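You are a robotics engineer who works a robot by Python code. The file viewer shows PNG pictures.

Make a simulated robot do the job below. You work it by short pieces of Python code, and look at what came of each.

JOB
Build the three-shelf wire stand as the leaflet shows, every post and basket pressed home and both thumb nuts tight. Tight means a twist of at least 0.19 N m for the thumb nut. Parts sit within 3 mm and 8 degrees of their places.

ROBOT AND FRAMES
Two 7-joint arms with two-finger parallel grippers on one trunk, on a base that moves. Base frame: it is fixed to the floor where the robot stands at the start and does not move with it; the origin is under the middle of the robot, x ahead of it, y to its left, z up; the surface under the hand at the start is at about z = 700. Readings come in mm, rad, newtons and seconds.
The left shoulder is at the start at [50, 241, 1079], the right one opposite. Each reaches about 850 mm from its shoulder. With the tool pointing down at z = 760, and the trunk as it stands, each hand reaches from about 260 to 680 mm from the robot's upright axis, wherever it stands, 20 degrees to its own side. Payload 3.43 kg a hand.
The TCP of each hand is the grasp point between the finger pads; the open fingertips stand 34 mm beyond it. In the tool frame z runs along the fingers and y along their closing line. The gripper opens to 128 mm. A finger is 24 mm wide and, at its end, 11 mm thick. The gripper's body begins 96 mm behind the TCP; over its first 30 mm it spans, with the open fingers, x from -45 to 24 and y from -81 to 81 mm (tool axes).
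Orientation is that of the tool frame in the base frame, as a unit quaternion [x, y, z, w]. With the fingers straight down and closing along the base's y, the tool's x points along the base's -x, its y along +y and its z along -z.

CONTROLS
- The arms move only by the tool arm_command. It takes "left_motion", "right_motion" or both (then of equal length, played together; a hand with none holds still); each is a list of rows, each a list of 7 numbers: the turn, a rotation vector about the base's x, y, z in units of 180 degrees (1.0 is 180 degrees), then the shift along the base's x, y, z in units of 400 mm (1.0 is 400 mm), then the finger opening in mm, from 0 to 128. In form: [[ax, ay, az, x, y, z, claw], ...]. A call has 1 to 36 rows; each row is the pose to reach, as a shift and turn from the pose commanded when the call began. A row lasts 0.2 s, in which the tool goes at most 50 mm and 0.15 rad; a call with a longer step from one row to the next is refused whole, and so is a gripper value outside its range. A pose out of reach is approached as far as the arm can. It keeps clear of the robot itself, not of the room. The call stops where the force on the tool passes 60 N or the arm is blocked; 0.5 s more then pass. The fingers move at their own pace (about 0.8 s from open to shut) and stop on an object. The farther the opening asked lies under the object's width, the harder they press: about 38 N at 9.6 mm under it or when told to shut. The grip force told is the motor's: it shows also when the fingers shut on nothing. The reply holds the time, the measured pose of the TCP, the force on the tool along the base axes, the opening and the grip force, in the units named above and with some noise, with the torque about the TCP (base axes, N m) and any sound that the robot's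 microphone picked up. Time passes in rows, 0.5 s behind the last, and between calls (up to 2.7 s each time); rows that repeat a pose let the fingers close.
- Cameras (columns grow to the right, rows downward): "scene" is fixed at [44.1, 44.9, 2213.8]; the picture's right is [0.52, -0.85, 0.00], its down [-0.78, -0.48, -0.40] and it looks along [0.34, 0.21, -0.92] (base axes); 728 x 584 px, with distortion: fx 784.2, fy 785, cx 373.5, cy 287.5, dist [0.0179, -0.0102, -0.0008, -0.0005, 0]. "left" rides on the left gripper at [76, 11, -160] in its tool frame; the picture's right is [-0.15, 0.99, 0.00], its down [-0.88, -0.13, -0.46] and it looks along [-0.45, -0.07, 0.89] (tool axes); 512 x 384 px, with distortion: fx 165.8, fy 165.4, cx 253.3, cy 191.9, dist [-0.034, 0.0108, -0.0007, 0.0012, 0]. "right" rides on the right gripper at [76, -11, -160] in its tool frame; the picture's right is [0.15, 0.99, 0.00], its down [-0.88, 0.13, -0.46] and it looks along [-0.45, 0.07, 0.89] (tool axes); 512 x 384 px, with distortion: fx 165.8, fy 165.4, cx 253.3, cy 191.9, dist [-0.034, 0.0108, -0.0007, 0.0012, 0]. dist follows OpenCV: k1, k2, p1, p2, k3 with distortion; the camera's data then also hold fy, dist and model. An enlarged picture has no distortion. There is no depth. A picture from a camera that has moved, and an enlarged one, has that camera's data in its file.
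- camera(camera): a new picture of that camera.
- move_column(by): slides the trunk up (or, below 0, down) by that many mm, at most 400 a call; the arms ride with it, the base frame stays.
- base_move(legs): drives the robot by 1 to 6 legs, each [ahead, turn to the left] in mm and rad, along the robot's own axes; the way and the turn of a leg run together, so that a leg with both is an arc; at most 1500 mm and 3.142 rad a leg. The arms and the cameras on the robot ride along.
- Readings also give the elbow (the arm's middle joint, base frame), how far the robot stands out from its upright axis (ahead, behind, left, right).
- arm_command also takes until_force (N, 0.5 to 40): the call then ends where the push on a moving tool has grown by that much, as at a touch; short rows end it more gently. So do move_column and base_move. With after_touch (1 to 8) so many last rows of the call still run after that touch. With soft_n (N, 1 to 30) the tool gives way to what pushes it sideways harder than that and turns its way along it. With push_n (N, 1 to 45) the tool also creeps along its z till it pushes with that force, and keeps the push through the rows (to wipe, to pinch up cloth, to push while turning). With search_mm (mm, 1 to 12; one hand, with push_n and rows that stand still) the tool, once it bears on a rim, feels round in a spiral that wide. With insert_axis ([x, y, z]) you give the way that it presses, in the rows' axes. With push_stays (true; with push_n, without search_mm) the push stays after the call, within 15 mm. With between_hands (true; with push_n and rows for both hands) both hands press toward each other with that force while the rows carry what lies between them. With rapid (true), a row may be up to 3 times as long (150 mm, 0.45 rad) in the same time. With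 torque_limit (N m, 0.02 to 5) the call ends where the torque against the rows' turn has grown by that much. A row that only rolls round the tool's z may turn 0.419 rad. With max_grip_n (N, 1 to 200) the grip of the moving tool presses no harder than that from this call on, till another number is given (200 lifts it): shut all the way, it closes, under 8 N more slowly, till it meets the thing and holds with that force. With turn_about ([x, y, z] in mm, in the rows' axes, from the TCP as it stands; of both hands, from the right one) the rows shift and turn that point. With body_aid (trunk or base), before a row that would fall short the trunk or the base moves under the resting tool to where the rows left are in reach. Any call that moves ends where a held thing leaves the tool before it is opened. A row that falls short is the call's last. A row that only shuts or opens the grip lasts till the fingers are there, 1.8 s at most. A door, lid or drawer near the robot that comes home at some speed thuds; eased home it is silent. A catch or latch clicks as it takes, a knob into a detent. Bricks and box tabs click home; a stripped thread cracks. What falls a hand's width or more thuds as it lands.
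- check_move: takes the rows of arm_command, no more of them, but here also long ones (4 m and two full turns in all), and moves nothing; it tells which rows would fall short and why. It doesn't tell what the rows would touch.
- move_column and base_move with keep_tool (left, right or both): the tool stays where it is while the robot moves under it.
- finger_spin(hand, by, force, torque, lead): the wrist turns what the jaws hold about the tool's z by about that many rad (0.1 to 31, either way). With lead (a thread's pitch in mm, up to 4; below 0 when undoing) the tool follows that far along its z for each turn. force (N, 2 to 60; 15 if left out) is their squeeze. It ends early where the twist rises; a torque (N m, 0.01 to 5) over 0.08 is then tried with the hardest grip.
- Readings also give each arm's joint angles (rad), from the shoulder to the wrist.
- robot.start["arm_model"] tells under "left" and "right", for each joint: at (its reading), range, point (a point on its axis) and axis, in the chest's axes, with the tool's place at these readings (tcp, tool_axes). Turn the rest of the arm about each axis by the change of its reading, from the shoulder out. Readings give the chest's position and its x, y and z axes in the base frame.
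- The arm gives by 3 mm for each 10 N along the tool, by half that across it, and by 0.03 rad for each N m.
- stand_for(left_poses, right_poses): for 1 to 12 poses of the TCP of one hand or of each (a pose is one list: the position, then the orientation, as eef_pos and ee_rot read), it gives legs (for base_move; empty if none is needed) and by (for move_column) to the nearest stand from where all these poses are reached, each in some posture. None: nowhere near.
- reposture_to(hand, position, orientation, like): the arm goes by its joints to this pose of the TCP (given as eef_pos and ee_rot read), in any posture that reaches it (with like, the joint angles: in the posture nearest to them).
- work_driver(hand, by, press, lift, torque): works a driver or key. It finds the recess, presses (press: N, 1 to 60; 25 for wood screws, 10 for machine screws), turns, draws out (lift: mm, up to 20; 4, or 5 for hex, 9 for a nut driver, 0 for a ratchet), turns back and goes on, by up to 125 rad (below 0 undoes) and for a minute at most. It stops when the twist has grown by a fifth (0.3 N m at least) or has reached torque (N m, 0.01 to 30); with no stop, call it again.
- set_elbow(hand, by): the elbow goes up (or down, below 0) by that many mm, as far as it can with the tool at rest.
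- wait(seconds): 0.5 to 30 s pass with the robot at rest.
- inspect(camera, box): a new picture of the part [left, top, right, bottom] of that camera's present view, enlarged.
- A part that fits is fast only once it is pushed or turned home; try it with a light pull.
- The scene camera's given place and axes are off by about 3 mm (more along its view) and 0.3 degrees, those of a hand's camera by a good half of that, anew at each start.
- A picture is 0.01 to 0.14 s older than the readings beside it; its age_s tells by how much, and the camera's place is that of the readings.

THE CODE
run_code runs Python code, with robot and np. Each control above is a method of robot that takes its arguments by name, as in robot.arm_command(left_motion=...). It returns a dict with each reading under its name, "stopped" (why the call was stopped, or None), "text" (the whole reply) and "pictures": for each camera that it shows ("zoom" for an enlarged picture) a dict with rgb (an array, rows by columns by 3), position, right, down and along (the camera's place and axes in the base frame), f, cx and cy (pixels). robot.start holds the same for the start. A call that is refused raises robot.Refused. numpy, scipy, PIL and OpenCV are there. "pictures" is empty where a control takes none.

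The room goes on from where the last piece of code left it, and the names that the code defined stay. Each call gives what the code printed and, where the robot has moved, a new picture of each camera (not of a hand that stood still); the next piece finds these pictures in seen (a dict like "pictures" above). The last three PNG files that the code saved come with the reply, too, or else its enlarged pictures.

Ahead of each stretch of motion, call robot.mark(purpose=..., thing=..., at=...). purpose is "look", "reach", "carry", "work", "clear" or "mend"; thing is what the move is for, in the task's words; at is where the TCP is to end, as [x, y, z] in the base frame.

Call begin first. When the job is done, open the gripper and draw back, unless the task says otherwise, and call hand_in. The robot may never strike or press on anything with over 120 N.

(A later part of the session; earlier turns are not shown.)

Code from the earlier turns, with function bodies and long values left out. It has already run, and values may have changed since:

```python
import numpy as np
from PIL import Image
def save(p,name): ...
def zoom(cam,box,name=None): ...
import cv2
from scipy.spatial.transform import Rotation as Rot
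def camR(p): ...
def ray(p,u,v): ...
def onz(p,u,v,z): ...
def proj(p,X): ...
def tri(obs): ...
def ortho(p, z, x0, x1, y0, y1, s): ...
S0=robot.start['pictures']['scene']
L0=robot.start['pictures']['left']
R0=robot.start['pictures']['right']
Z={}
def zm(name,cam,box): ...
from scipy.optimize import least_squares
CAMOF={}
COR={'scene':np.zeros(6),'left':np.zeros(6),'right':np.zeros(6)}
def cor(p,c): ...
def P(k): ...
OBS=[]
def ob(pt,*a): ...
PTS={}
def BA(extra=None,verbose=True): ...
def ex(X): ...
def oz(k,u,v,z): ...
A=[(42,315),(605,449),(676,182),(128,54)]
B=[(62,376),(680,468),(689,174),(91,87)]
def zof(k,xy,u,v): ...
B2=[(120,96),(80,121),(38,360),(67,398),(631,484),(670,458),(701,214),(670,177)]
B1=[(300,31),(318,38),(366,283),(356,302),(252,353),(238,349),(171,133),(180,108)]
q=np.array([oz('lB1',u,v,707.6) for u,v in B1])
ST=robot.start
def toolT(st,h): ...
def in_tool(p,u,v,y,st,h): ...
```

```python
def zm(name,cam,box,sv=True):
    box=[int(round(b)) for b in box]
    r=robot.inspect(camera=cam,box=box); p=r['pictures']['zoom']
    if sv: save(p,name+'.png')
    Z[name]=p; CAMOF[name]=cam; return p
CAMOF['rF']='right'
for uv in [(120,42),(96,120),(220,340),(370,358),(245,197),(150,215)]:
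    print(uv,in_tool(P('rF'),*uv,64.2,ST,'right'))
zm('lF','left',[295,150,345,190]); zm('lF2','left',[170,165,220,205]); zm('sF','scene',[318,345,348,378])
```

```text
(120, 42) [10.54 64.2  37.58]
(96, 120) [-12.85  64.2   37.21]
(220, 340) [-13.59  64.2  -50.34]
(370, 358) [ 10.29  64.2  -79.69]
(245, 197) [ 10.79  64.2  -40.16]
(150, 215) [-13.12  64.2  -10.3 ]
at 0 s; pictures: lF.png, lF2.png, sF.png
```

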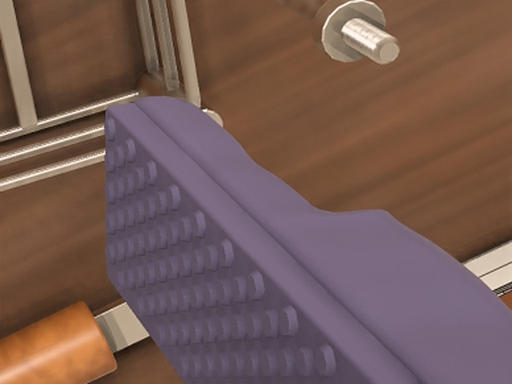

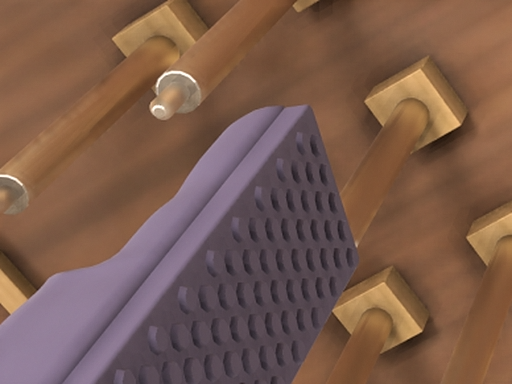

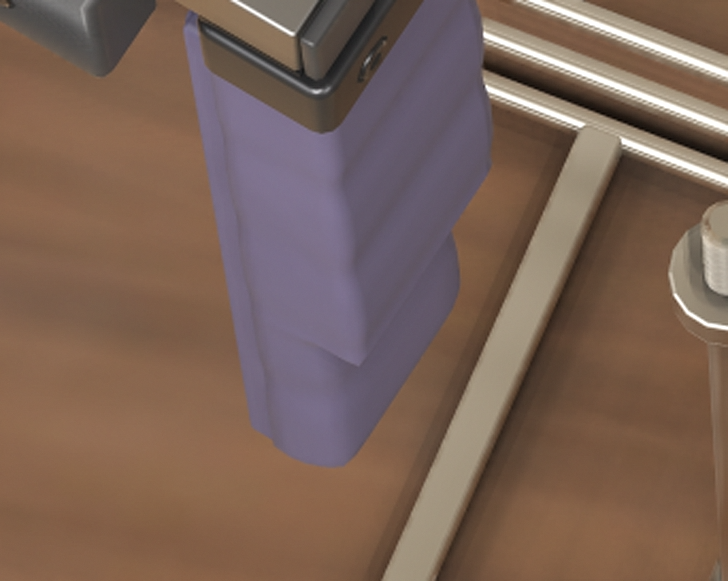

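```python
zm('lR','left',[0,0,240,180]); zm('rR','right',[130,0,370,180]); zm('sT','scene',[440,330,728,584])
S0c=cor(S0,COR['scene'])
TH=np.radians(21.3); EU=np.array([np.cos(TH),np.sin(TH),0]); EV=np.array([-np.sin(TH),np.cos(TH),0])
def uv_(X): X=np.array(X,float); return np.array([X[...,0]*EU[0]+X[...,1]*EU[1],X[...,0]*EV[0]+X[...,1]*EV[1]]).T
def W(u,v,z): return u*EU+v*EV+np.array([0,0,z])
for q in [(150,417),(300,447),(370,462),(560,492),(657,211),(651,350),(65,120)]:
    X=onz(S0c,*q,697); print(q,X,uv_(X))
print(robot.stand_for(left_poses=[[785,444,790,0,1,0,0]]))
```

```text
(150, 417) [149.58 623.7  697.  ] [365.92 526.76]
(300, 447) [254.4  339.68 697.  ] [360.41 224.07]
(370, 462) [300.78 208.92 697.  ] [356.12  85.39]
(560, 492) [ 441.21 -127.07  697.  ] [ 364.91 -278.66]
(657, 211) [1100.21  -40.94  697.  ] [1010.18 -437.8 ]
(651, 350) [ 794.07 -159.75  697.  ] [ 681.8  -437.28]
(65, 120) [ 603.03 1227.01  697.  ] [1007.55  924.15]
{'stopped': None, 'text': 'legs: [[0.0, 0.785], [212.1, 0.0], [0.0, -1.833]]\nby: -200.0', 'legs': [[0.0, 0.785], [212.1, 0.0], [0.0, -1.833]], 'by': -200.0, 'pictures': {}}
at 0 s; pictures: scene, lR.png, rR.png, sT.png
```

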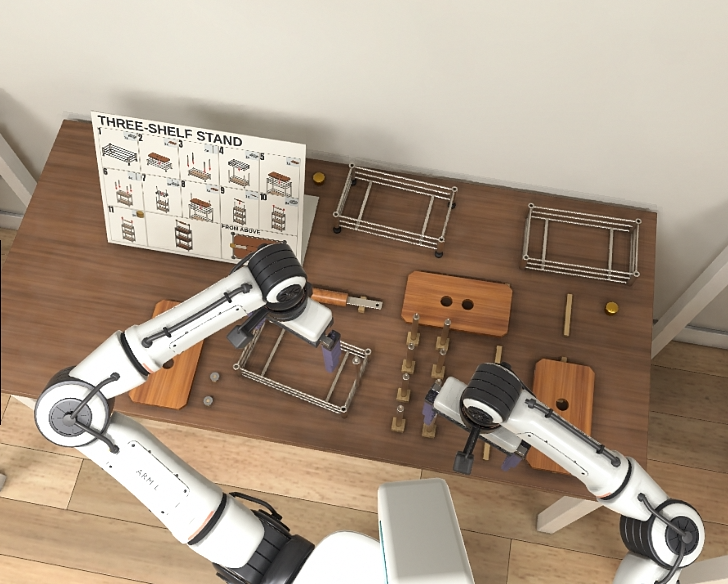

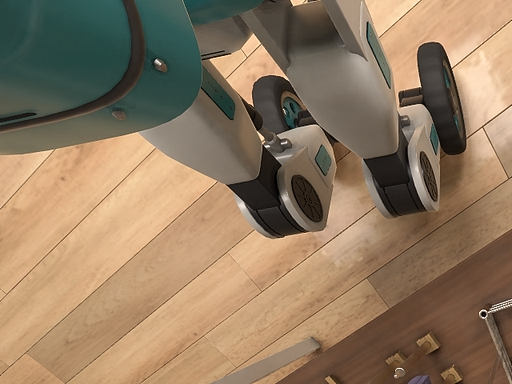

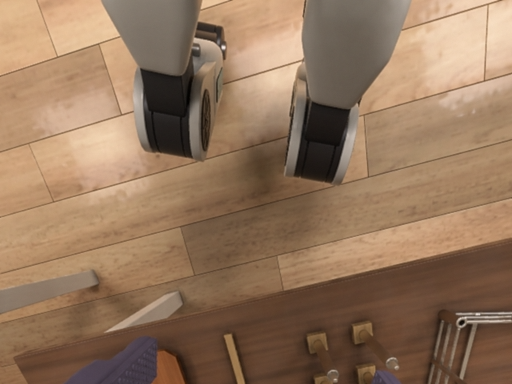

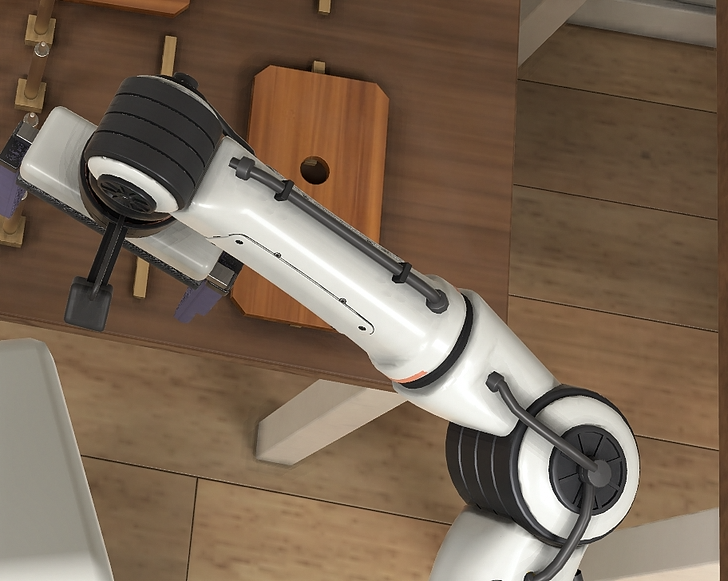

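```python
print('knee R',tri([(P('lR'),407,214),(P('rR'),172,156)]))
print('knee L',tri([(P('lR'),278,236),(P('rR'),314,180)]))
print('thigh end R',tri([(P('lR'),383,157),(P('rR'),165,75)]))
for z in (0,100,200): print('wheel',z,oz('lR',455,154,z),oz('lR',430,42,z))
for uv in [(0,154),(100,143),(190,115),(203,70)]:
    o,d=ray(P('lR'),*uv); print(uv,[ (o+d*(z-o[2])/d[2]).round() for z in (1000,900,800,700)])
for z in (1300,1400,1500): print('head',z,onz(S0c,380,484,z),onz(S0c,445,479,z))
AM=robot.start['arm_model']
def _rot(a,t):
    K=np.array([[0,-a[2],a[1]],[a[2],0,-a[0]],[-a[1],a[0],0]]); return np.eye(3)+np.sin(t)*K+(1-np.cos(t))*K@K
AMn={h:dict(at=np.array(m['at']),rg=np.array(m['range']),pt=np.array(m['point']),ax=np.array(m['axis'])/np.linalg.norm(m['axis'],axis=1)[:,None],tcp=np.array(m['tcp']),R=np.array(m['tool_axes']).T) for h,m in AM.items()}
def fk(h,q):
    m=AMn[h]; R=np.eye(3); t=np.zeros(3); pts=[]; axs=[]
    for i in range(7):
        pts.append(R@m['pt'][i]+t); axs.append(R@m['ax'][i])
        Ri=_rot(m['ax'][i],q[i]-m['at'][i]); t=t+R@(m['pt'][i]-Ri@m['pt'][i]); R=R@Ri
    return R@m['tcp']+t,R@m['R'],np.array(pts),np.array(axs)
def ik(h,p,R,q0,it=80,margin=0.05):
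    m=AMn[h]; q=np.array(q0,float); lo=m['rg'][:,0]+margin; hi=m['rg'][:,1]-margin
    for _ in range(it):
        pp,RR,pts,axs=fk(h,q); e=np.r_[(p-pp)/300,Rot.from_matrix(R@RR.T).as_rotvec()]
        if np.linalg.norm(e)<5e-4: break
        J=np.r_[np.cross(axs,pp-pts).T/300,axs.T]; free=np.ones(7,bool)
        for _2 in range(3):
            Jf=J*free; dq=Jf.T@np.linalg.solve(Jf@Jf.T+2e-3*np.eye(6),e)
            bad=((q<=lo+1e-6)&(dq<0))|((q>=hi-1e-6)&(dq>0))
            if not (bad&free).any(): break
            free&=~bad
        dq*=min(1,0.3/max(1e-9,np.abs(dq).max())); q=np.clip(q+dq,lo,hi)
    return q,np.linalg.norm(e[:3])*300+np.linalg.norm(e[3:])*300
for h in AM:
    pp,RR,pts,axs=fk(h,AMn[h]['at']); print(h,np.linalg.norm(pts[3]-pts[1]),np.linalg.norm(pts[5]-pts[3]),np.linalg.norm(pp-pts[5]))
    q=AMn[h]['at'].copy(); q[3]=0.1; pp,RR,pts,axs=fk(h,q); print(np.linalg.norm(pts[5]-pts[1]))
    print(fk(h,np.zeros(7))[:3])
```

```text
knee R (array([  -83.98,  -731.54, -2178.7 ]), [49.08, 49.08])
knee L (array([233.96,  92.66, 776.29]), [8.49, 8.49])
thigh end R (array([ -387.06,  -616.82, -1586.35]), [70.17, 70.17])
wheel 0 [ 30.88 179.13   0.  ] [-206.89  175.35    0.  ]
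wheel 100 [ 50.13 196.2  100.  ] [-168.1   192.74  100.  ]
wheel 200 [ 69.39 213.28 200.  ] [-129.31  210.12  200.  ]
(0, 154) [array([ 190.,  118., 1000.]), array([155.,  -5., 900.]), array([ 120., -129.,  800.]), array([  85., -252.,  700.])]
(100, 143) [array([ 193.,  173., 1000.]), array([160.,  74., 900.]), array([126., -25., 800.]), array([  93., -123.,  700.])]
(190, 115) [array([ 189.,  224., 1000.]), array([154., 150., 900.]), array([119.,  75., 800.]), array([ 84.,   0., 700.])]
(203, 70) [array([ 175.,  240., 1000.]), array([133., 173., 900.]), array([ 92., 106., 800.]), array([ 50.,  38., 700.])]
head 1300 [ 184.42  121.17 1300.  ] [ 228.31   60.52 1300.  ]
head 1400 [ 169.34  112.92 1400.  ] [ 208.42   58.92 1400.  ]
head 1500 [ 154.26  104.68 1500.  ] [ 188.53   57.31 1500.  ]
left 310.72035659093854 300.6828561790645 236.00002118643974
611.3304021283739
(array([  50.1 ,  241.14, -846.1 ]), array([[-1., -0.,  0.],
       [-0.,  1.,  0.],
       [-0.,  0., -1.]]), array([[  50.  ,  176.7 ,    0.  ],
       [  50.  ,  241.1 ,    0.  ],
       [  49.96,  241.11,  -93.03],
       [  69.97,  241.06, -310.08],
       [  50.06,  241.05, -406.09],
       [  50.08,  241.15, -610.1 ],
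       [  50.06,  241.14, -665.1 ]]))
right 310.62676961266556 300.6249823284818 236.00002118643974
611.1770661477661
(array([  50.  , -241.18, -845.94]), array([[-1.,  0., -0.],
       [ 0.,  1.,  0.],
       [ 0.,  0., -1.]]), array([[  50.  , -176.8 ,    0.  ],
       [  50.  , -241.2 ,    0.  ],
       [  49.99, -241.13,  -93.  ],
       [  70.01, -241.17, -309.98],
       [  50.  , -241.19, -405.9 ],
       [  49.94, -241.18, -609.94],
       [  49.94, -241.17, -664.94]]))
at 0 s; pictures: none, as the robot has not moved
```

```python
print('knee R',tri([(P('lR'),278,236),(P('rR'),172,156)]))
print('knee L',tri([(P('lR'),407,214),(P('rR'),314,180)]))
print('thigh end R',tri([(P('lR'),252,183),(P('rR'),165,75)]))
print('thigh end L',tri([(P('lR'),383,157),(P('rR'),333,107)]))
zm('rR2','right',[0,0,512,384]); zm('lR2','left',[0,0,130,100])
for ps in ([[785,444,790,0,1,0,0]],[[920,70,790,0,1,0,0]],[[672,226,790,0,1,0,0]]):
    print(robot.stand_for(right_poses=ps)['text'])
```

```text
knee R (array([ 201.23, -112.98,  470.  ]), [3.45, 3.45])
knee L (array([195.1 , 129.28, 417.86]), [1.52, 1.52])
thigh end R (array([ 104.6 , -128.5 ,  456.14]), [2.13, 2.13])
thigh end L (array([107.4 , 132.89, 473.47]), [0.4, 0.4])
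legs: [[0.0, 1.107], [167.7, 0.0], [0.0, 0.464]]
by: 0.0
legs: [[150.0, 0.0], [0.0, 1.571]]
by: 0.0
legs: [[0.0, 0.983], [270.4, 0.0], [0.0, -0.721]]
by: 0.0
at 0 s; pictures: scene, rR2.png, lR2.png
```

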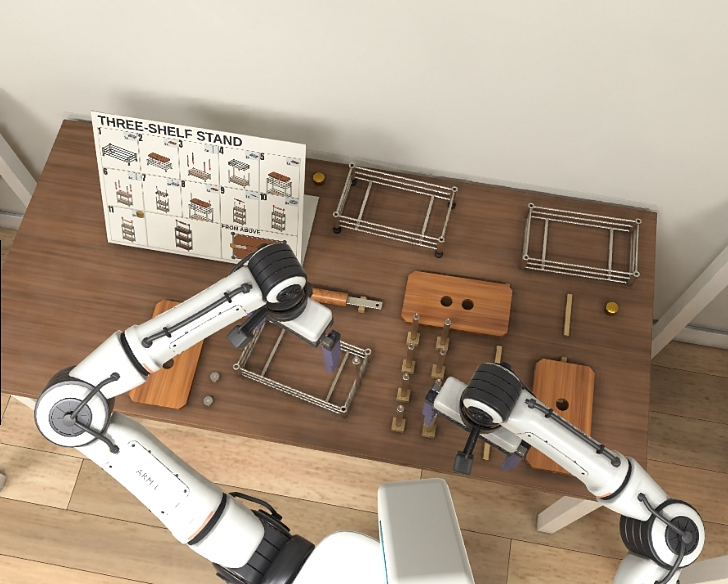

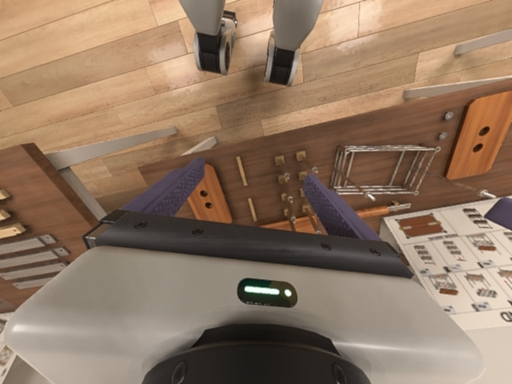

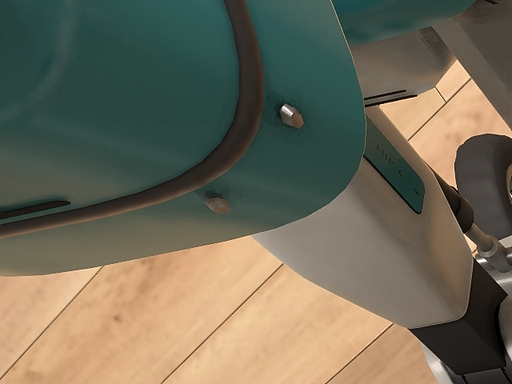

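```python
zm('sB3','scene',[470,340,620,460]); zm('rB3','right',[175,145,275,235]); zm('lB3','left',[110,170,190,235])
```

```text
at 0 s; pictures: sB3.png, rB3.png, lB3.png
```

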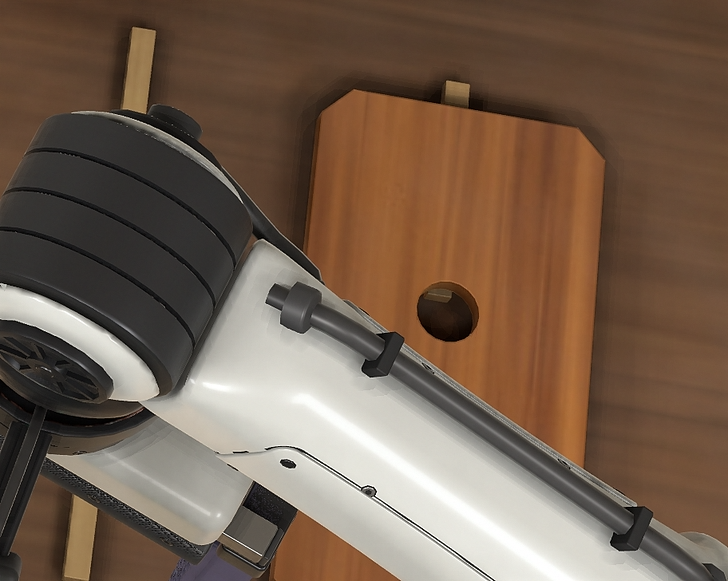

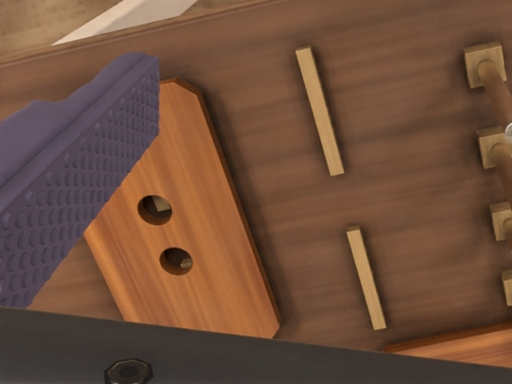

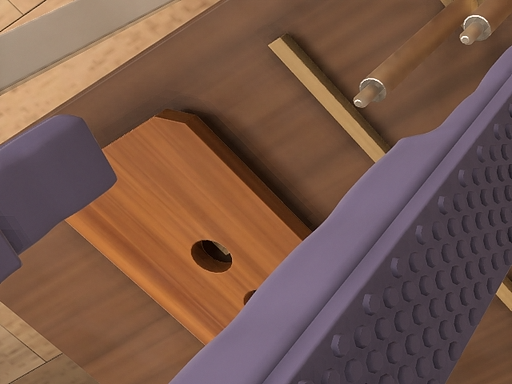

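```python
def T(name,*a):
    X,r=tri([(P(a[i]),a[i+1],a[i+2]) for i in range(0,len(a),3)]); print(name,X,uv_(X),r); return X
T('B3 far hole','sB3',448,312,'rB3',176.5,261.5)
T('B3 near hole','lB3',212,255.5,'rB3',155,210)
T('B3 farleft c1','sB3',319,117,'rB3',279,324)
T('B3 nearleft c1','lB3',188,125,'rB3',197,95)
T('B3 nearleft c2','lB3',155,116,'rB3',173,80)
T('S2 far','sB3',143,28,'rB3',380,329)
T('S3 near','sB3',76,577,'rB3',303,48,'lB3',276,44)
for uv in [(319,117),(354,90),(579,128),(605,161)]:
    print([uv_(oz('sB3',*uv,z)) for z in (707,712,716,722)])
print('slats',uv_(oz('sB3',457,82,705)),uv_(oz('sB3',437,295,705)),uv_(oz('rB3',337,174,705)),uv_(oz('rB3',353,229,705)))
print('S1',uv_(onz(S0c,569.5,294,705)),uv_(onz(S0c,566.5,334,705)),'S4',uv_(oz('sB2',670,173,705)))
print('nuts',uv_(onz(S0c,319,177,712)),uv_(onz(S0c,611.5,307,712)))
for z in (707,710,713,716): print(z,np.array([uv_(oz('sB2',u,v,z)) for u,v in B2]).ravel())
print('other table',[uv_(onz(S0c,u,v,700)) for u,v in [(724,340),(724,584)]],uv_(onz(S0c,541,528,0)))
```

```text
B3 far hole [589.95 -54.62 716.19] [ 529.81 -265.19] [0.25, 0.25]
B3 near hole [549.33 -70.78 714.74] [ 486.09 -265.49] [0.07, 0.07]
B3 farleft c1 [636.1   26.45 716.85] [ 602.26 -206.42] [0.39, 0.39]
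B3 nearleft c1 [459.18 -43.58 713.58] [ 411.98 -207.4 ] [0.93, 0.93]
B3 nearleft c2 [450.62 -59.3  714.44] [ 398.29 -218.94] [0.77, 0.77]
S2 far [636.43 106.66 707.27] [ 631.7  -131.81] [0.56, 0.56]
S3 near [420.48  22.42 703.6 ] [ 399.9  -131.85] [0.21, 1.25, 1.44]
[array([ 606.02, -207.61]), array([ 604.21, -206.83]), array([ 602.76, -206.21]), array([ 600.58, -205.28])]
[array([ 620.37, -220.81]), array([ 618.51, -219.99]), array([ 617.03, -219.33]), array([ 614.8 , -218.35])]
[array([ 620.47, -314.08]), array([ 618.61, -312.95]), array([ 617.12, -312.05]), array([ 614.89, -310.7 ])]
[array([ 608.07, -325.63]), array([ 606.25, -324.46]), array([ 604.8 , -323.53]), array([ 602.61, -322.13])]
slats [ 632.28 -263.08] [ 539.44 -262.52] [ 491.86 -132.11] [ 538.41 -131.78]
S1 [ 772.9  -262.77] [ 682.58 -263.79] S4 [ 773.02 -132.16]
nuts [954.2 310.3] [ 755.74 -349.03]
707 [ 767.06   63.38  754.9    75.78  662.44   75.47  650.31   63.31  653.59 -131.69  665.42 -143.78  758.32 -144.39  770.54 -132.12]
710 [ 765.66   63.3   753.51   75.68  661.24   75.37  649.13   63.24  652.41 -131.38  664.22 -143.44  756.93 -144.05  769.12 -131.8 ]
713 [ 764.25   63.23  752.13   75.58  660.04   75.27  647.96   63.16  651.22 -131.06  663.01 -143.1   755.54 -143.71  767.71 -131.49]
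716 [ 762.84   63.15  750.74   75.48  658.84   75.17  646.78   63.09  650.04 -130.75  661.8  -142.76  754.15 -143.37  766.29 -131.17]
other table [array([ 728.88, -581.85]), array([ 255.  , -581.76])] [ 400.11 -375.84]
at 0 s; pictures: none, as the robot has not moved
```

```python
from scipy.spatial.transform import Slerp
from scipy.ndimage import gaussian_filter1d
RD=np.diag([-1.,1,-1]); EZ=np.array([0,0,1.])
def RR(yaw,tilt=0):
    # yaw (deg) about z; tilt>0: fingers point away from the camera side
    return Rot.from_euler('z',yaw,degrees=True).as_matrix()@Rot.from_euler('y',-tilt,degrees=True).as_matrix()@RD
print(RR(0,30))
LAST=robot.start
CMD={h:list(toolT(LAST,h))+[128.] for h in ('left','right')}
def relrow(h,p,R,g,ref=None):
    p0,R0=(ref or CMD[h])[:2]
    return [float(x) for x in np.r_[Rot.from_matrix(R@R0.T).as_rotvec()/np.pi,(np.array(p)-p0)/400,g]]
def chk(h,poses,shift=(0,0,0)):
    rows=[relrow(h,np.array(p)-np.array(shift),R,60) for p,R in poses]
    try: return robot.check_move(**{h+'_motion':rows})['text']
    except robot.Refused as e: return 'REF '+str(e)
def board_tcp(c,R,d=5.0):
    # TCP so that the lower fingertip corners are d deep in the holes; c = middle of the board's top
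    z=R[:,2]; x=R[:,0]; e=x if x[2]<0 else -x
    a=np.r_[z[:2],0]; a/=np.linalg.norm(a); th=np.arccos(-z[2])
    corner=np.array(c)-EZ*d-a*d*(1/np.tan(th)-np.tan(th))/2
    return corner-34*z-12*e
SC=W(515,-272,0); sh=(130,0,0)
Rb=RR(111.3,40); pb=board_tcp(W(508,-265.3,715.5),Rb); print(pb)
Rb2=RR(21.3,40); pb2=board_tcp(SC+EZ*735,Rb2); print(pb2)
print(chk('right',[(pb+EZ*80,Rb),(pb,Rb),(pb+EZ*80,Rb),(np.array([480,-330,850]),RR(60,40)),(pb2+EZ*80,Rb2),(pb2,Rb2)],sh))
pA=np.array([725.2,426.2,765]);pS=SC-62*EU+EZ*765
print(chk('left',[(pA+EZ*80,RR(-73.5)),(pA,RR(-73.5)),(pA+EZ*170,RR(-73.5)),(pS+EZ*170,RR(-68.7)),(pS,RR(-68.7))],sh))
print(chk('left',[(pA+EZ*80,RR(106.5)),(pA,RR(106.5)),(pA+EZ*170,RR(106.5)),(pS+EZ*170,RR(111.3)),(pS,RR(111.3))],sh))
```

```text
[[-0.87  0.    0.5 ]
 [ 0.    1.    0.  ]
 [-0.5   0.   -0.87]]
[574.59 -75.26 744.26]
[566.01 -71.27 763.76]
every row is in reach
left hand would fall short: row 1, 2, 3, 4, 5 (row 1: joint 1, 2 at its end (1 is at the shoulder); short by 10.0 mm and 0.035 rad; the last pose is in reach with the trunk moved by 50.0 mm; with body_aid the robot looks for a place from which the rows are in reach)
left hand would fall short: row 1, 2, 3, 4, 5 (row 1: joint 1, 2 at its end (1 is at the shoulder); short by 10.0 mm and 0.052 rad; the last pose is in reach with the trunk moved by 50.0 mm; with body_aid the robot looks for a place from which the rows are in reach)
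at 0 s; pictures: scene
```

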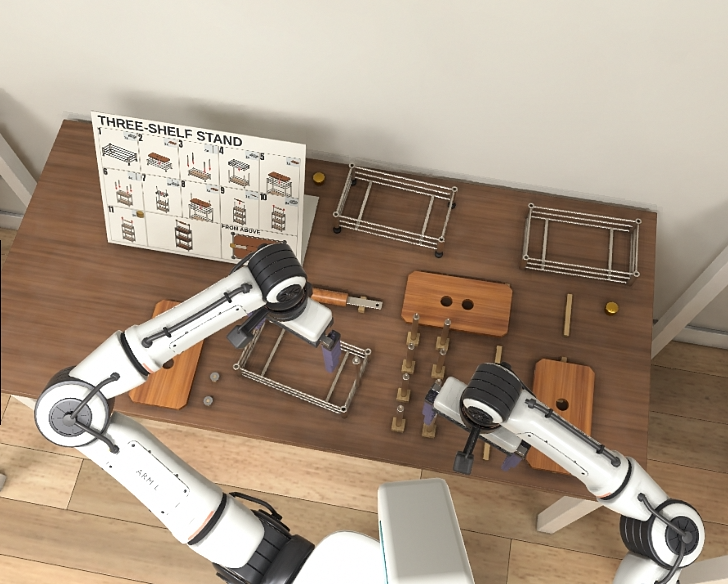

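```python
def chestT(base=(130,0,0),zc=1079):
    return np.array([base[0],base[1],zc],float),Rot.from_euler('z',base[2],degrees=True).as_matrix()
def margin(h,q):
    rg=AMn[h]['rg']; return np.minimum(q-rg[:,0],rg[:,1]-q)
def post_opt(h,p,R,q0,ch,wq=0.0):
    pc=ch[1].T@(np.array(p)-ch[0]); Rc=ch[1].T@R; rg=AMn[h]['rg']; q0=np.array(q0,float)
    def res(q):
        pp,R_,pts,axs=fk(h,q); m=margin(h,q); m[3]=min(m[3]*1.5,rg[3,1]-q[3])
        return np.r_[(pp-pc),Rot.from_matrix(R_@Rc.T).as_rotvec()*300,3*np.maximum(0,0.6-m)**2*2,wq*(q-q0),0.3*max(0,q[1]-1.2)]
    s=least_squares(res,np.clip(q0,rg[:,0]+1e-3,rg[:,1]-1e-3),bounds=(rg[:,0],rg[:,1]),max_nfev=120)
    el=ch[1]@fk(h,s.x)[2][3]+ch[0]
    return s.x,np.linalg.norm(s.fun[:6]),s.cost,el
rng=np.random.default_rng(0)
def sols(h,p,R,ch,n=10):
    out=[]
    for i in range(n):
        q0=np.array([rng.uniform(0,2),rng.uniform(0,1.2),rng.uniform(-1.5,1.5),rng.uniform(.5,2),rng.uniform(-2.5,2.5),rng.choice([-1.4,1.4]),rng.uniform(-2.5,2.5)])
        q,e,c,el=post_opt(h,p,R,q0,ch)
        if e<1.5 and not any(np.abs(q-o[1]).max()<0.6 for o in out): out.append((c,q,el))
    out.sort(key=lambda o:o[0])
    for c,q,el in out[:3]: print('   ',q,'m %.2f'%margin(h,q).min(),'el',el.round())
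    if not out: print('    none')
    return out
import time; t=time.time()
for zc in (1079,1180):
  ch=chestT(zc=zc); print('zc',zc)
  for nm,h,p,R in [('A','left',pA,RR(-73.5)),('S','left',pS,RR(-68.7)),('A2','left',pA,RR(106.5)),('S2','left',pS,RR(111.3)),('b3','right',pb,Rb),('b3s','right',pb2,Rb2)]:
    print(nm); sols(h,p,R,ch,8)
print(time.time()-t)
```

```text
zc 1079
A
    [ 1.58  0.68 -1.97  0.76 -1.28  1.31  1.91] m 0.60 el [ 433.  421. 1073.]
    [ 1.39  0.7  -1.47  0.76  1.48 -1.46 -1.22] m 0.55 el [ 427.  425. 1036.]
    [ 1.62 -0.    2.08  0.76  1.15  1.26  1.17] m 0.40 el [ 490.  258. 1084.]
S
    [ 1.4  -0.04 -1.63  1.46  1.41 -1.5   0.32] m 0.36 el [ 484.  209. 1025.]
    [ 1.51 -0.05 -1.75  1.46 -1.61  1.39 -2.81] m 0.19 el [ 488.  205. 1057.]
A2
    [ 1.42  0.7  -1.55  0.76 -1.6   1.44 -1.22] m 0.57 el [ 427.  426. 1042.]
    [ 1.4   0.7  -1.5   0.76  1.51 -1.45  1.92] m 0.56 el [ 427.  425. 1038.]
    [ 1.34 -0.04  1.33  0.76 -1.25 -1.56  1.16] m 0.36 el [ 483.  248. 1012.]
S2
    [ 1.4  -0.04 -1.63  1.46 -1.73  1.5   0.31] m 0.36 el [ 484.  209. 1025.]
    [ 1.51 -0.05 -1.75  1.46  1.53 -1.39 -2.81] m 0.19 el [ 488.  205. 1057.]
b3
    [ 0.89  0.6  -1.03  1.49  1.68 -1.39 -1.27] m 0.61 el [ 393. -402.  919.]
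    [ 1.04  0.65 -1.26  1.49 -1.32  1.26  1.85] m 0.75 el [ 405. -414.  953.]
b3s
    [ 0.65  0.62 -1.13  2.24  0.32 -1.43  0.94] m 0.27 el [ 345. -408.  875.]
zc 1180
A
    [ 1.35  0.52 -1.97  0.46  1.95 -1.17 -1.38] m 0.43 el [ 449.  380. 1110.]
    [ 1.07  0.46 -0.68  0.46  0.81 -1.43 -1.43] m 0.43 el [ 436.  368. 1057.]
    [ 1.09  0.15  0.8   0.46 -0.63 -1.46 -1.76] m 0.43 el [ 456.  302. 1051.]
S
    [ 1.1  -0.06 -1.59  1.32  1.11 -1.47  0.21] m 0.34 el [ 454.  202. 1039.]
A2
    [ 1.14  0.52 -1.08  0.46 -1.97  1.36 -1.38] m 0.43 el [ 437.  379. 1073.]
    [ 1.13  0.12  1.01  0.46  2.3   1.42 -1.79] m 0.43 el [ 461.  295. 1058.]
    [ 1.02  0.35 -0.14  0.46  0.31 -1.49  1.61] m 0.43 el [ 439.  346. 1043.]
S2
    [ 1.1  -0.06 -1.58  1.32 -2.03  1.47  0.21] m 0.34 el [ 454.  202. 1039.]
    [ 1.38 -0.12 -1.94  1.32  1.46 -1.19 -2.85] m 0.15 el [ 479.  187. 1114.]
    [ 0.52 -0.28 -0.83  1.32  0.22 -1.87  2.85] m 0.12 el [338. 140. 932.]
b3
    [ 1.19  0.55 -1.81  1.25 -0.95  0.93  1.52] m 0.76 el [ 432. -388. 1074.]
    [ 0.86  0.54 -1.24  1.25  1.74 -1.19 -1.49] m 0.81 el [ 394. -384. 1006.]
    [ 1.23  0.55 -1.88  1.25  2.26 -0.9  -1.65] m 0.60 el [ 437. -386. 1082.]
b3s
    [ 0.09  0.37 -0.73  2.02  0.03 -1.19  0.48] m 0.49 el [ 220. -340.  888.]
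    [ 0.84  0.66 -1.61  2.02  0.16 -1.12  1.28] m 0.49 el [ 371. -415. 1008.]
31.105485916137695
at 0 s; pictures: none, as the robot has not moved
```

```python
# leaflet extent
bl=onz(S0c,108,242,697); print('bl',uv_(bl))
for z in (850,900,950,1000): print(z,uv_(onz(S0c,92,111,z)),uv_(onz(S0c,305,144,z)))
print('side',uv_(onz(S0c,319,197,697)),uv_(onz(S0c,305,255,697)))
Aq=np.array([oz('sA',u,v,765.3) for u,v in A]); print(Aq, uv_(Aq))
ya=np.degrees(np.arctan2(*((Aq[1]+Aq[2]-Aq[0]-Aq[3])[[1,0]]))); print(ya)
pA=(Aq[0]+Aq[1])/2; pA[2]=751
for uv in [(330,385),(330,411),(330,441)]: print('wire',zof('sA',pA,*uv))
ch=chestT()
qh,e,c,el=post_opt('left',pA+EZ*110,RR(ya),[1.39,0.7,-1.47,0.76,1.48,-1.46,-1.22],ch); print(qh,e,el)
q0=np.array(LAST['left_joint angles'])
for s in np.linspace(0,1,9):
    pp,R_,pts,_=fk('left',q0+(qh-q0)*s); tip=pp+34*R_[:,2]+ch[0]; print(tip.round(),uv_(tip).round(),R_[:,2],(pts[3]+ch[0]).round())
```

```text
bl [721.01 727.98]
850 [943.92 785.57] [944.32 328.79]
900 [911.51 757.7 ] [911.89 317.67]
950 [879.09 729.83] [879.46 306.56]
1000 [846.67 701.96] [847.03 295.44]
side [912.49 302.52] [766.7  302.68]
[[692.83 535.21 765.3 ]
 [757.37 317.   765.3 ]
 [876.58 352.02 765.3 ]
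 [812.66 570.64 765.3 ]] [[839.92 246.98]
 [820.79  20.23]
 [944.58   9.56]
 [964.43 236.47]]
-73.61234804028933
wire (np.float64(762.703985363461), np.float64(3.393611356524094))
wire (np.float64(740.9828169788536), np.float64(3.8143354913671983))
wire (np.float64(715.2580265388222), np.float64(4.312630104034558))
[ 1.78  0.7  -2.01  0.82  1.89 -1.47 -1.22] 6.779632230907022e-05 [ 425.5   426.64 1122.04]
[ 474.  375. 1024.] [578. 177.] [ 0. -0. -1.] [ 206.  503. 1244.]
[ 488.  430. 1001.] [610. 223.] [ 0.08 -0.19 -0.98] [ 180.  530. 1193.]
[503. 462. 955.] [637. 248.] [ 0.13 -0.36 -0.92] [ 177.  547. 1136.]
[528. 464. 896.] [660. 241.] [ 0.13 -0.49 -0.86] [ 198.  551. 1084.]
[559. 441. 839.] [681. 208.] [ 0.09 -0.56 -0.82] [ 239.  544. 1047.]
[594. 408. 795.] [702. 164.] [ 0.01 -0.56 -0.83] [ 292.  527. 1031.]
[632. 386. 771.] [728. 130.] [-0.05 -0.47 -0.88] [ 347.  500. 1040.]
[674. 390. 776.] [770. 118.] [-0.07 -0.28 -0.96] [ 394.  466. 1072.]
[725. 426. 827.] [830. 134.] [-0. -0. -1.] [ 426.  427. 1122.]
at 0 s; pictures: none, as the robot has not moved
```

```python
def upd(r,hands=(),quiet=False):
    global LAST
    LAST=r
    for h in hands: CMD[h][0],CMD[h][1]=toolT(r,h)
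    if not quiet: show(r)
    return r
def show(r,hs=('left','right')):
    print('t',r['time'],'stopped:',r['stopped'],'base',r.get('robot x, y, heading'),'chest',r.get('chest position'))
    for h in hs:
        if h+'_eef_pos' in r:
            p,R=toolT(r,h); print(' ',h,p,'err',p-CMD[h][0],(Rot.from_matrix(R@CMD[h][1].T).as_rotvec()*1000).round(0),'F',r[h+'_wrist_force'],'T',r[h+'_torque'],'w',r[h+'_gripper_width'],r[h+'_gripper_force'],'q',np.array(r[h+'_joint angles']))
    known=('time','left_','right_','trunk travel','robot x','stands out','chest')
    for l in r['text'].split('\n'):
        if not l.startswith(known): print('  >>',l)
robot.mark(purpose='reach',thing='footed basket',at=[float(x) for x in pA])
r=upd(robot.base_move(legs=[[130,0.0]]),('left','right'))
b=r['robot x, y, heading']; ch=chestT((b[0],b[1],np.degrees(b[2])),r['chest position'][2])
hov=pA+EZ*165
qh,e,c,el=post_opt('left',hov,RR(ya),[1.39,0.7,-1.47,0.76,1.48,-1.46,-1.22],ch); print(qh,e,el)
q0=np.array(LAST['left_joint angles'])
for s in np.linspace(0,1,9):
    pp,R_,pts,_=fk('left',q0+(qh-q0)*s); tip=ch[1]@(pp+34*R_[:,2])+ch[0]; print(tip.round(),uv_(tip).round(),R_[:,2])
```

```text
t 1.1 stopped: None base [130.5, -1.7, 0.001] chest [134.8, -1.1, 1080.0]
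  left [ 478.7  374.3 1056.2] err [0. 0. 0.] [0. 0. 0.] F [1.2, 0.5, 0.6] T [-0.01, 0.07, 0.01] w 128.1 0.1 q [-0.05  2.11  0.43  1.9   2.2  -1.7   0.5 ]
  right [500.5  65.2 999.3] err [0. 0. 0.] [0. 0. 0.] F [1.3, 0.7, 0.1] T [0.04, 0.11, -0.04] w 128.4 0.1 q [ 1.69 -0.04 -1.19  1.52  1.68 -1.95  1.6 ]
[ 1.89  0.67 -2.06  0.77  1.95 -1.55 -1.25] 0.001048147118433667 [ 424.57  418.16 1150.16]
[ 474.  374. 1025.] [577. 176.] [-0.  0. -1.]
[ 485.  430. 1005.] [608. 224.] [ 0.07 -0.2  -0.98]
[500. 460. 960.] [633. 247.] [ 0.12 -0.38 -0.92]
[525. 459. 904.] [656. 237.] [ 0.12 -0.51 -0.85]
[559. 434. 852.] [678. 201.] [ 0.07 -0.59 -0.8 ]
[596. 399. 815.] [700. 156.] [-0.01 -0.59 -0.81]
[634. 378. 800.] [728. 122.] [-0.08 -0.49 -0.87]
[678. 386. 817.] [772. 113.] [-0.08 -0.29 -0.95]
[725. 426. 882.] [830. 134.] [ 0.  0. -1.]
at 1 s; pictures: scene, right, left
```

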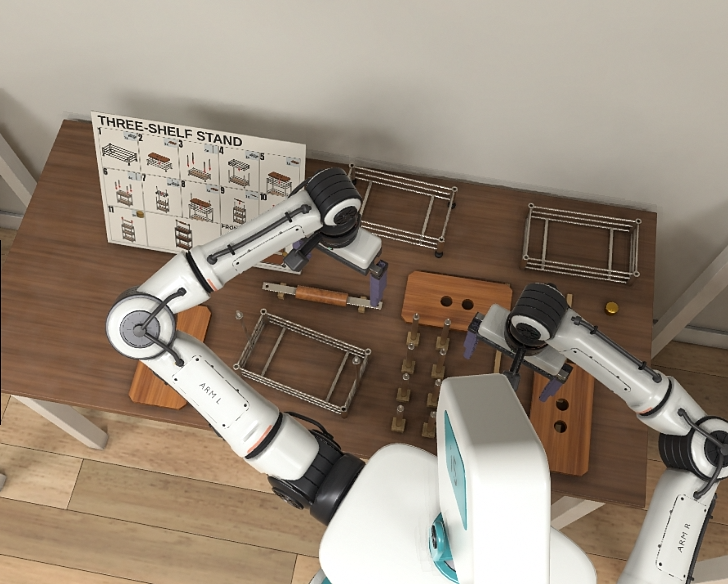

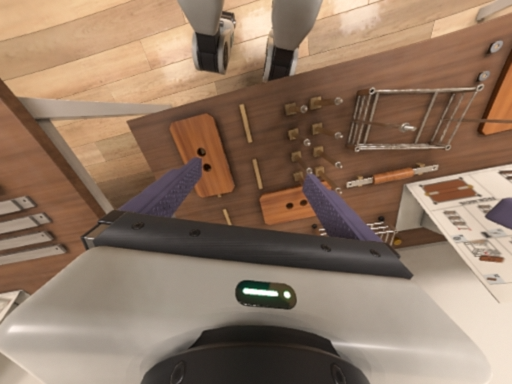

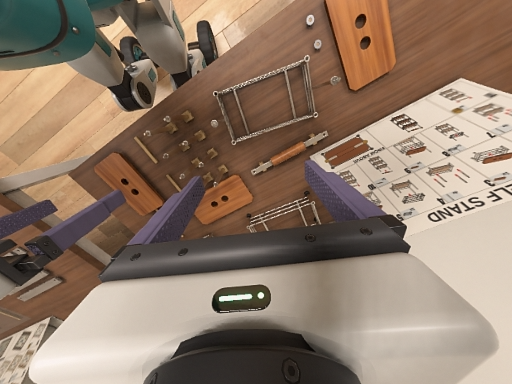

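```python
SIZE={'scene':(728,584),'left':(512,384),'right':(512,384)}
VIEW={}
def view(cam):
    r=robot.camera(camera=cam); VIEW[cam]=r['pictures'][cam]; return r
CNT=[0]; MONT=[]
def zat(cam,X,half=None,name=None,sv=False):
    p=cor(VIEW[cam],COR[cam]); u,v=proj(p,X)[0]; Wd,Hd=SIZE[cam]
    if ((np.array(X)-p['position'])@p['along'])<20 or not(2<u<Wd-2 and 2<v<Hd-2): return None
    hw=half or Wd/12; hh=hw*Hd/Wd
    u=np.clip(u,hw,Wd-hw); v=np.clip(v,hh,Hd-hh)
    CNT[0]+=1; name=name or cam[0]+str(CNT[0])
    zm(name,cam,[u-hw,v-hh,u+hw,v+hh],sv); return name
def patch(k,X,hw,s,n=None):
    p=P(k); g=np.arange(-hw*s,hw*s+1)/s
    if n is None: e1,e2=np.array([-1.,0,0]),np.array([0,-1.,0])
    else: e1,e2=n
    Pw=np.array(X)[None,None]+g[:,None,None]*e1+g[None,:,None]*e2
    uv=proj(p,Pw.reshape(-1,3)).reshape(len(g),len(g),2).astype(np.float32)
    return cv2.remap(p['rgb'].astype(np.uint8),uv[...,0],uv[...,1],cv2.INTER_CUBIC),g,e1,e2
TUBE=[(3.6,1),(6.3,-1)]; HOLE=[(12.5,0)]; SHOULDER=[(5.9,0)]
def ring(cam,X,rads=TUBE,sr=5,label='',k=None,add=None):
    k=k or zat(cam,X)
    if k is None: return None
    rm=max(r for r,_ in rads); s=8 if rm<10 else 5; hw=int(rm+sr+3)
    im,g,e1,e2=patch(k,X,hw,s)
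    f=cv2.GaussianBlur(np.sqrt(im.astype(np.float32)),(0,0),1.2)
    gx=cv2.Sobel(f,cv2.CV_32F,1,0); gy=cv2.Sobel(f,cv2.CV_32F,0,1)
    c=np.arange(-sr*s,sr*s+1)+hw*s; CY,CX=np.meshgrid(c,c,indexing='ij'); sc=np.zeros(CX.shape)
    for r,sg in rads:
        for t in np.linspace(0,2*np.pi,48,endpoint=False):
            mx=(CX+r*s*np.cos(t)).astype(np.float32); my=(CY+r*s*np.sin(t)).astype(np.float32)
            d=cv2.remap(gx,mx,my,cv2.INTER_LINEAR)*np.cos(t)+cv2.remap(gy,mx,my,cv2.INTER_LINEAR)*np.sin(t)
            if sg==0: sc+=np.sqrt(np.linalg.norm(d,axis=2))
            else: d=d.mean(2)*sg*1.7; sc+=np.sqrt(np.maximum(d,0))
    sc=cv2.GaussianBlur(sc,(0,0),1.0); i,j=np.unravel_index(sc.argmax(),sc.shape)
    Xn=np.array(X)+g[c[i]]*e1+g[c[j]]*e2; u,v=proj(P(k),Xn)[0]
    im=cv2.resize(im,(240,240),interpolation=cv2.INTER_CUBIC); q=240/len(g)
    for r,_ in rads:
        for t in np.linspace(0,2*np.pi,16,endpoint=False): cv2.circle(im,(int(round((c[j]+.5+r*s*np.cos(t))*q-.5)),int(round((c[i]+.5+r*s*np.sin(t))*q-.5))),1,(0,255,0),-1)
    cv2.putText(im,f'{label or add or ""} {k}',(3,14),0,0.45,(0,255,255)); MONT.append(im)
    if add: OBS.append((add,k,u,v))
    return Xn,k,u,v
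def mont(name='m.png',cols=4):
    global MONT
    if not MONT: return
    ims=MONT+[np.zeros_like(MONT[0])]*((-len(MONT))%cols)
    Image.fromarray(np.vstack([np.hstack(ims[i:i+cols]) for i in range(0,len(ims),cols)])).save(name); MONT=[]
for c in SIZE: r=view(c)
show(r)
PTS['Cfl']=PTS['Cnl']+PTS['Cfr']-PTS['Cnr']
PTS['B3n']=np.array([549.3,-70.8,715.3]);PTS['B3f']=np.array([590,-54.6,715.8])
res={}
for c in SIZE:
    for n in ['Cnl','Cnr','Cfr','Cfl']:
        o=ring(c,PTS[n],label=n); res[c,n]=o; print(c,n,o and o[0]-PTS[n])
    for n in ['B3n','B3f','B2hl','B2hr']:
        o=ring(c,PTS[n],HOLE,label=n); res[c,n]=o; print(c,n,o and o[0]-PTS[n])
mont(cols=8)
```

```text
Traceback (most recent call last):
  File "code23", line 50, in <module>
    show(r)
    ~~~~^^^
  File "code22", line 9, in show
    print('t',r['time'],'stopped:',r['stopped'],'base',r.get('robot x, y, heading'),'chest',r.get('chest position'))
              ~^^^^^^^^
KeyError: 'time'
at 1 s; pictures: none, as the robot has not moved
```

```python
print(r.keys(), r['text'][:300], VIEW['left']['position'], LAST['pictures'].keys(), seen['left']['position'])
PTS['Cfl']=PTS['Cnl']+PTS['Cfr']-PTS['Cnr']
PTS['B3n']=np.array([549.3,-70.8,715.3]);PTS['B3f']=np.array([590,-54.6,715.8])
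res={}
for c in SIZE:
    for n in ['Cnl','Cnr','Cfr','Cfl']:
        o=ring(c,PTS[n],label=n,sr=7); res[c,n]=o; print(c,n,o and o[0]-PTS[n])
    for n in ['B3n','B3f','B2hl','B2hr']:
        o=ring(c,PTS[n],HOLE,label=n,sr=7); res[c,n]=o; print(c,n,o and o[0]-PTS[n])
mont(cols=8)
```

```text
dict_keys(['stopped', 'text', 'taken', 'pictures']) taken [ 404.2  387.2 1216.6] dict_keys([]) [ 404.2  387.2 1216.6]
scene Cnl [0.   0.25 0.  ]
scene Cnr [-0.12  0.12  0.  ]
scene Cfr [0.38 0.12 0.  ]
scene Cfl [0.5 0.  0. ]
scene B3n [-0.2  0.2  0. ]
scene B3f [0.2 0.  0. ]
scene B2hl [0.  0.2 0. ]
scene B2hr [0.  0.2 0. ]
left Cnl [ 1.5  -0.38  0.  ]
left Cnr [1.5  0.25 0.  ]
left Cfr [1.62 0.12 0.  ]
left Cfl [ 1.62 -0.5   0.  ]
left B3n [1.4 0.4 0. ]
left B3f [1.6 0.8 0. ]
left B2hl [1.  0.2 0. ]
left B2hr [0.8 1.  0. ]
right Cnl [ 5.25 -0.5   0.  ]
right Cnr [ 4.5  -0.25  0.  ]
right Cfr [ 4.88 -0.62  0.  ]
right Cfl [ 5.75 -0.62  0.  ]
right B3n [ 2.8 -0.4  0. ]
right B3f [ 3.4 -0.6  0. ]
right B2hl [ 4.8 -0.8  0. ]
right B2hr [ 4.2 -1.4  0. ]
at 1 s; pictures: m.png
```

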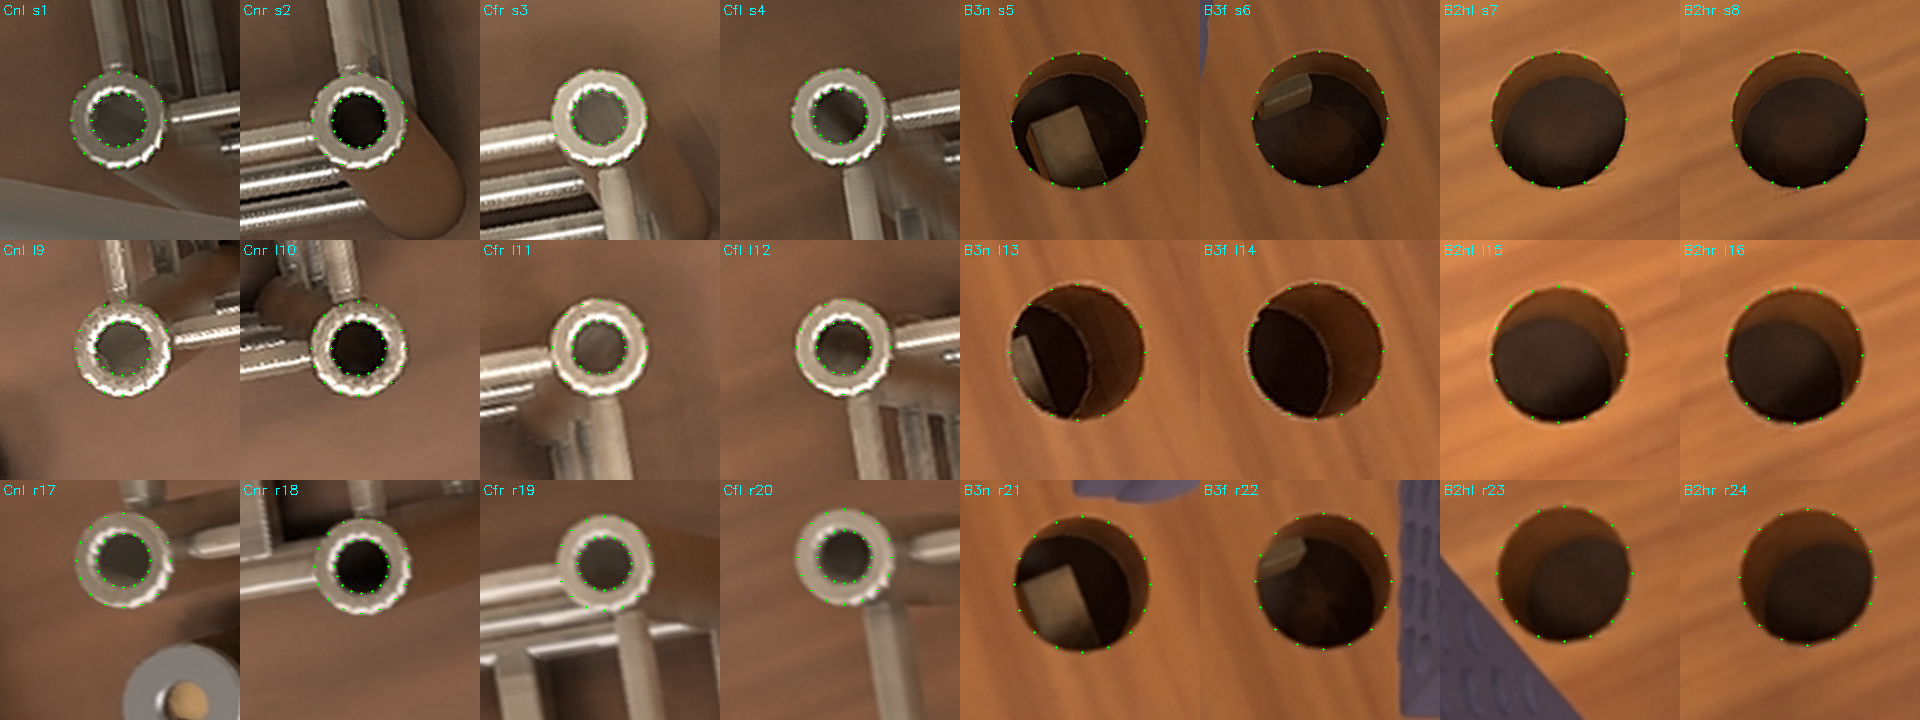

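```python
np.set_printoptions(precision=3)
for i in range(3):
    for c in ('left','right'):
        view(c); o=ring(c,PTS['Cfr'],sr=7); print(c,VIEW[c]['position'],VIEW[c]['along'],VIEW[c]['age_s'],Z[o[1]]['position'],Z[o[1]]['along'],o[0]-PTS['Cfr'])
print(R0['position'],R0['along'],Z['rP']['position'],Z['rP']['along'],L0['along'])
MONT=[]
np.set_printoptions(precision=2)
```

```text
left [ 404.2  387.2 1216.6] [ 0.445 -0.067 -0.893] 0.114 [ 404.2  387.2 1216.6] [ 0.445 -0.067 -0.893] [1.625 0.125 0.   ]
right [ 425.7   52.7 1158.2] [ 0.448  0.066 -0.892] 0.121 [ 425.7   52.7 1158.2] [ 0.448  0.066 -0.892] [ 4.875 -0.625  0.   ]
left [ 404.2  387.2 1216.6] [ 0.445 -0.067 -0.893] 0.114 [ 404.2  387.2 1216.6] [ 0.445 -0.067 -0.893] [1.625 0.125 0.   ]
right [ 425.7   52.7 1158.2] [ 0.448  0.066 -0.892] 0.121 [ 425.7   52.7 1158.2] [ 0.448  0.066 -0.892] [ 4.875 -0.625  0.   ]
left [ 404.2  387.2 1216.6] [ 0.445 -0.067 -0.893] 0.114 [ 404.2  387.2 1216.6] [ 0.445 -0.067 -0.893] [1.625 0.125 0.   ]
right [ 425.7   52.7 1158.2] [ 0.448  0.066 -0.892] 0.121 [ 425.7   52.7 1158.2] [ 0.448  0.066 -0.892] [ 4.875 -0.625  0.   ]
[ 290.3   54.2 1159. ] [ 0.45   0.067 -0.89 ] [ 290.3   54.2 1159. ] [ 0.45   0.067 -0.89 ] [ 0.452 -0.066 -0.89 ]
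at 1 s; pictures: 089_zoom.png, 091_zoom.png, 093_zoom.png
```

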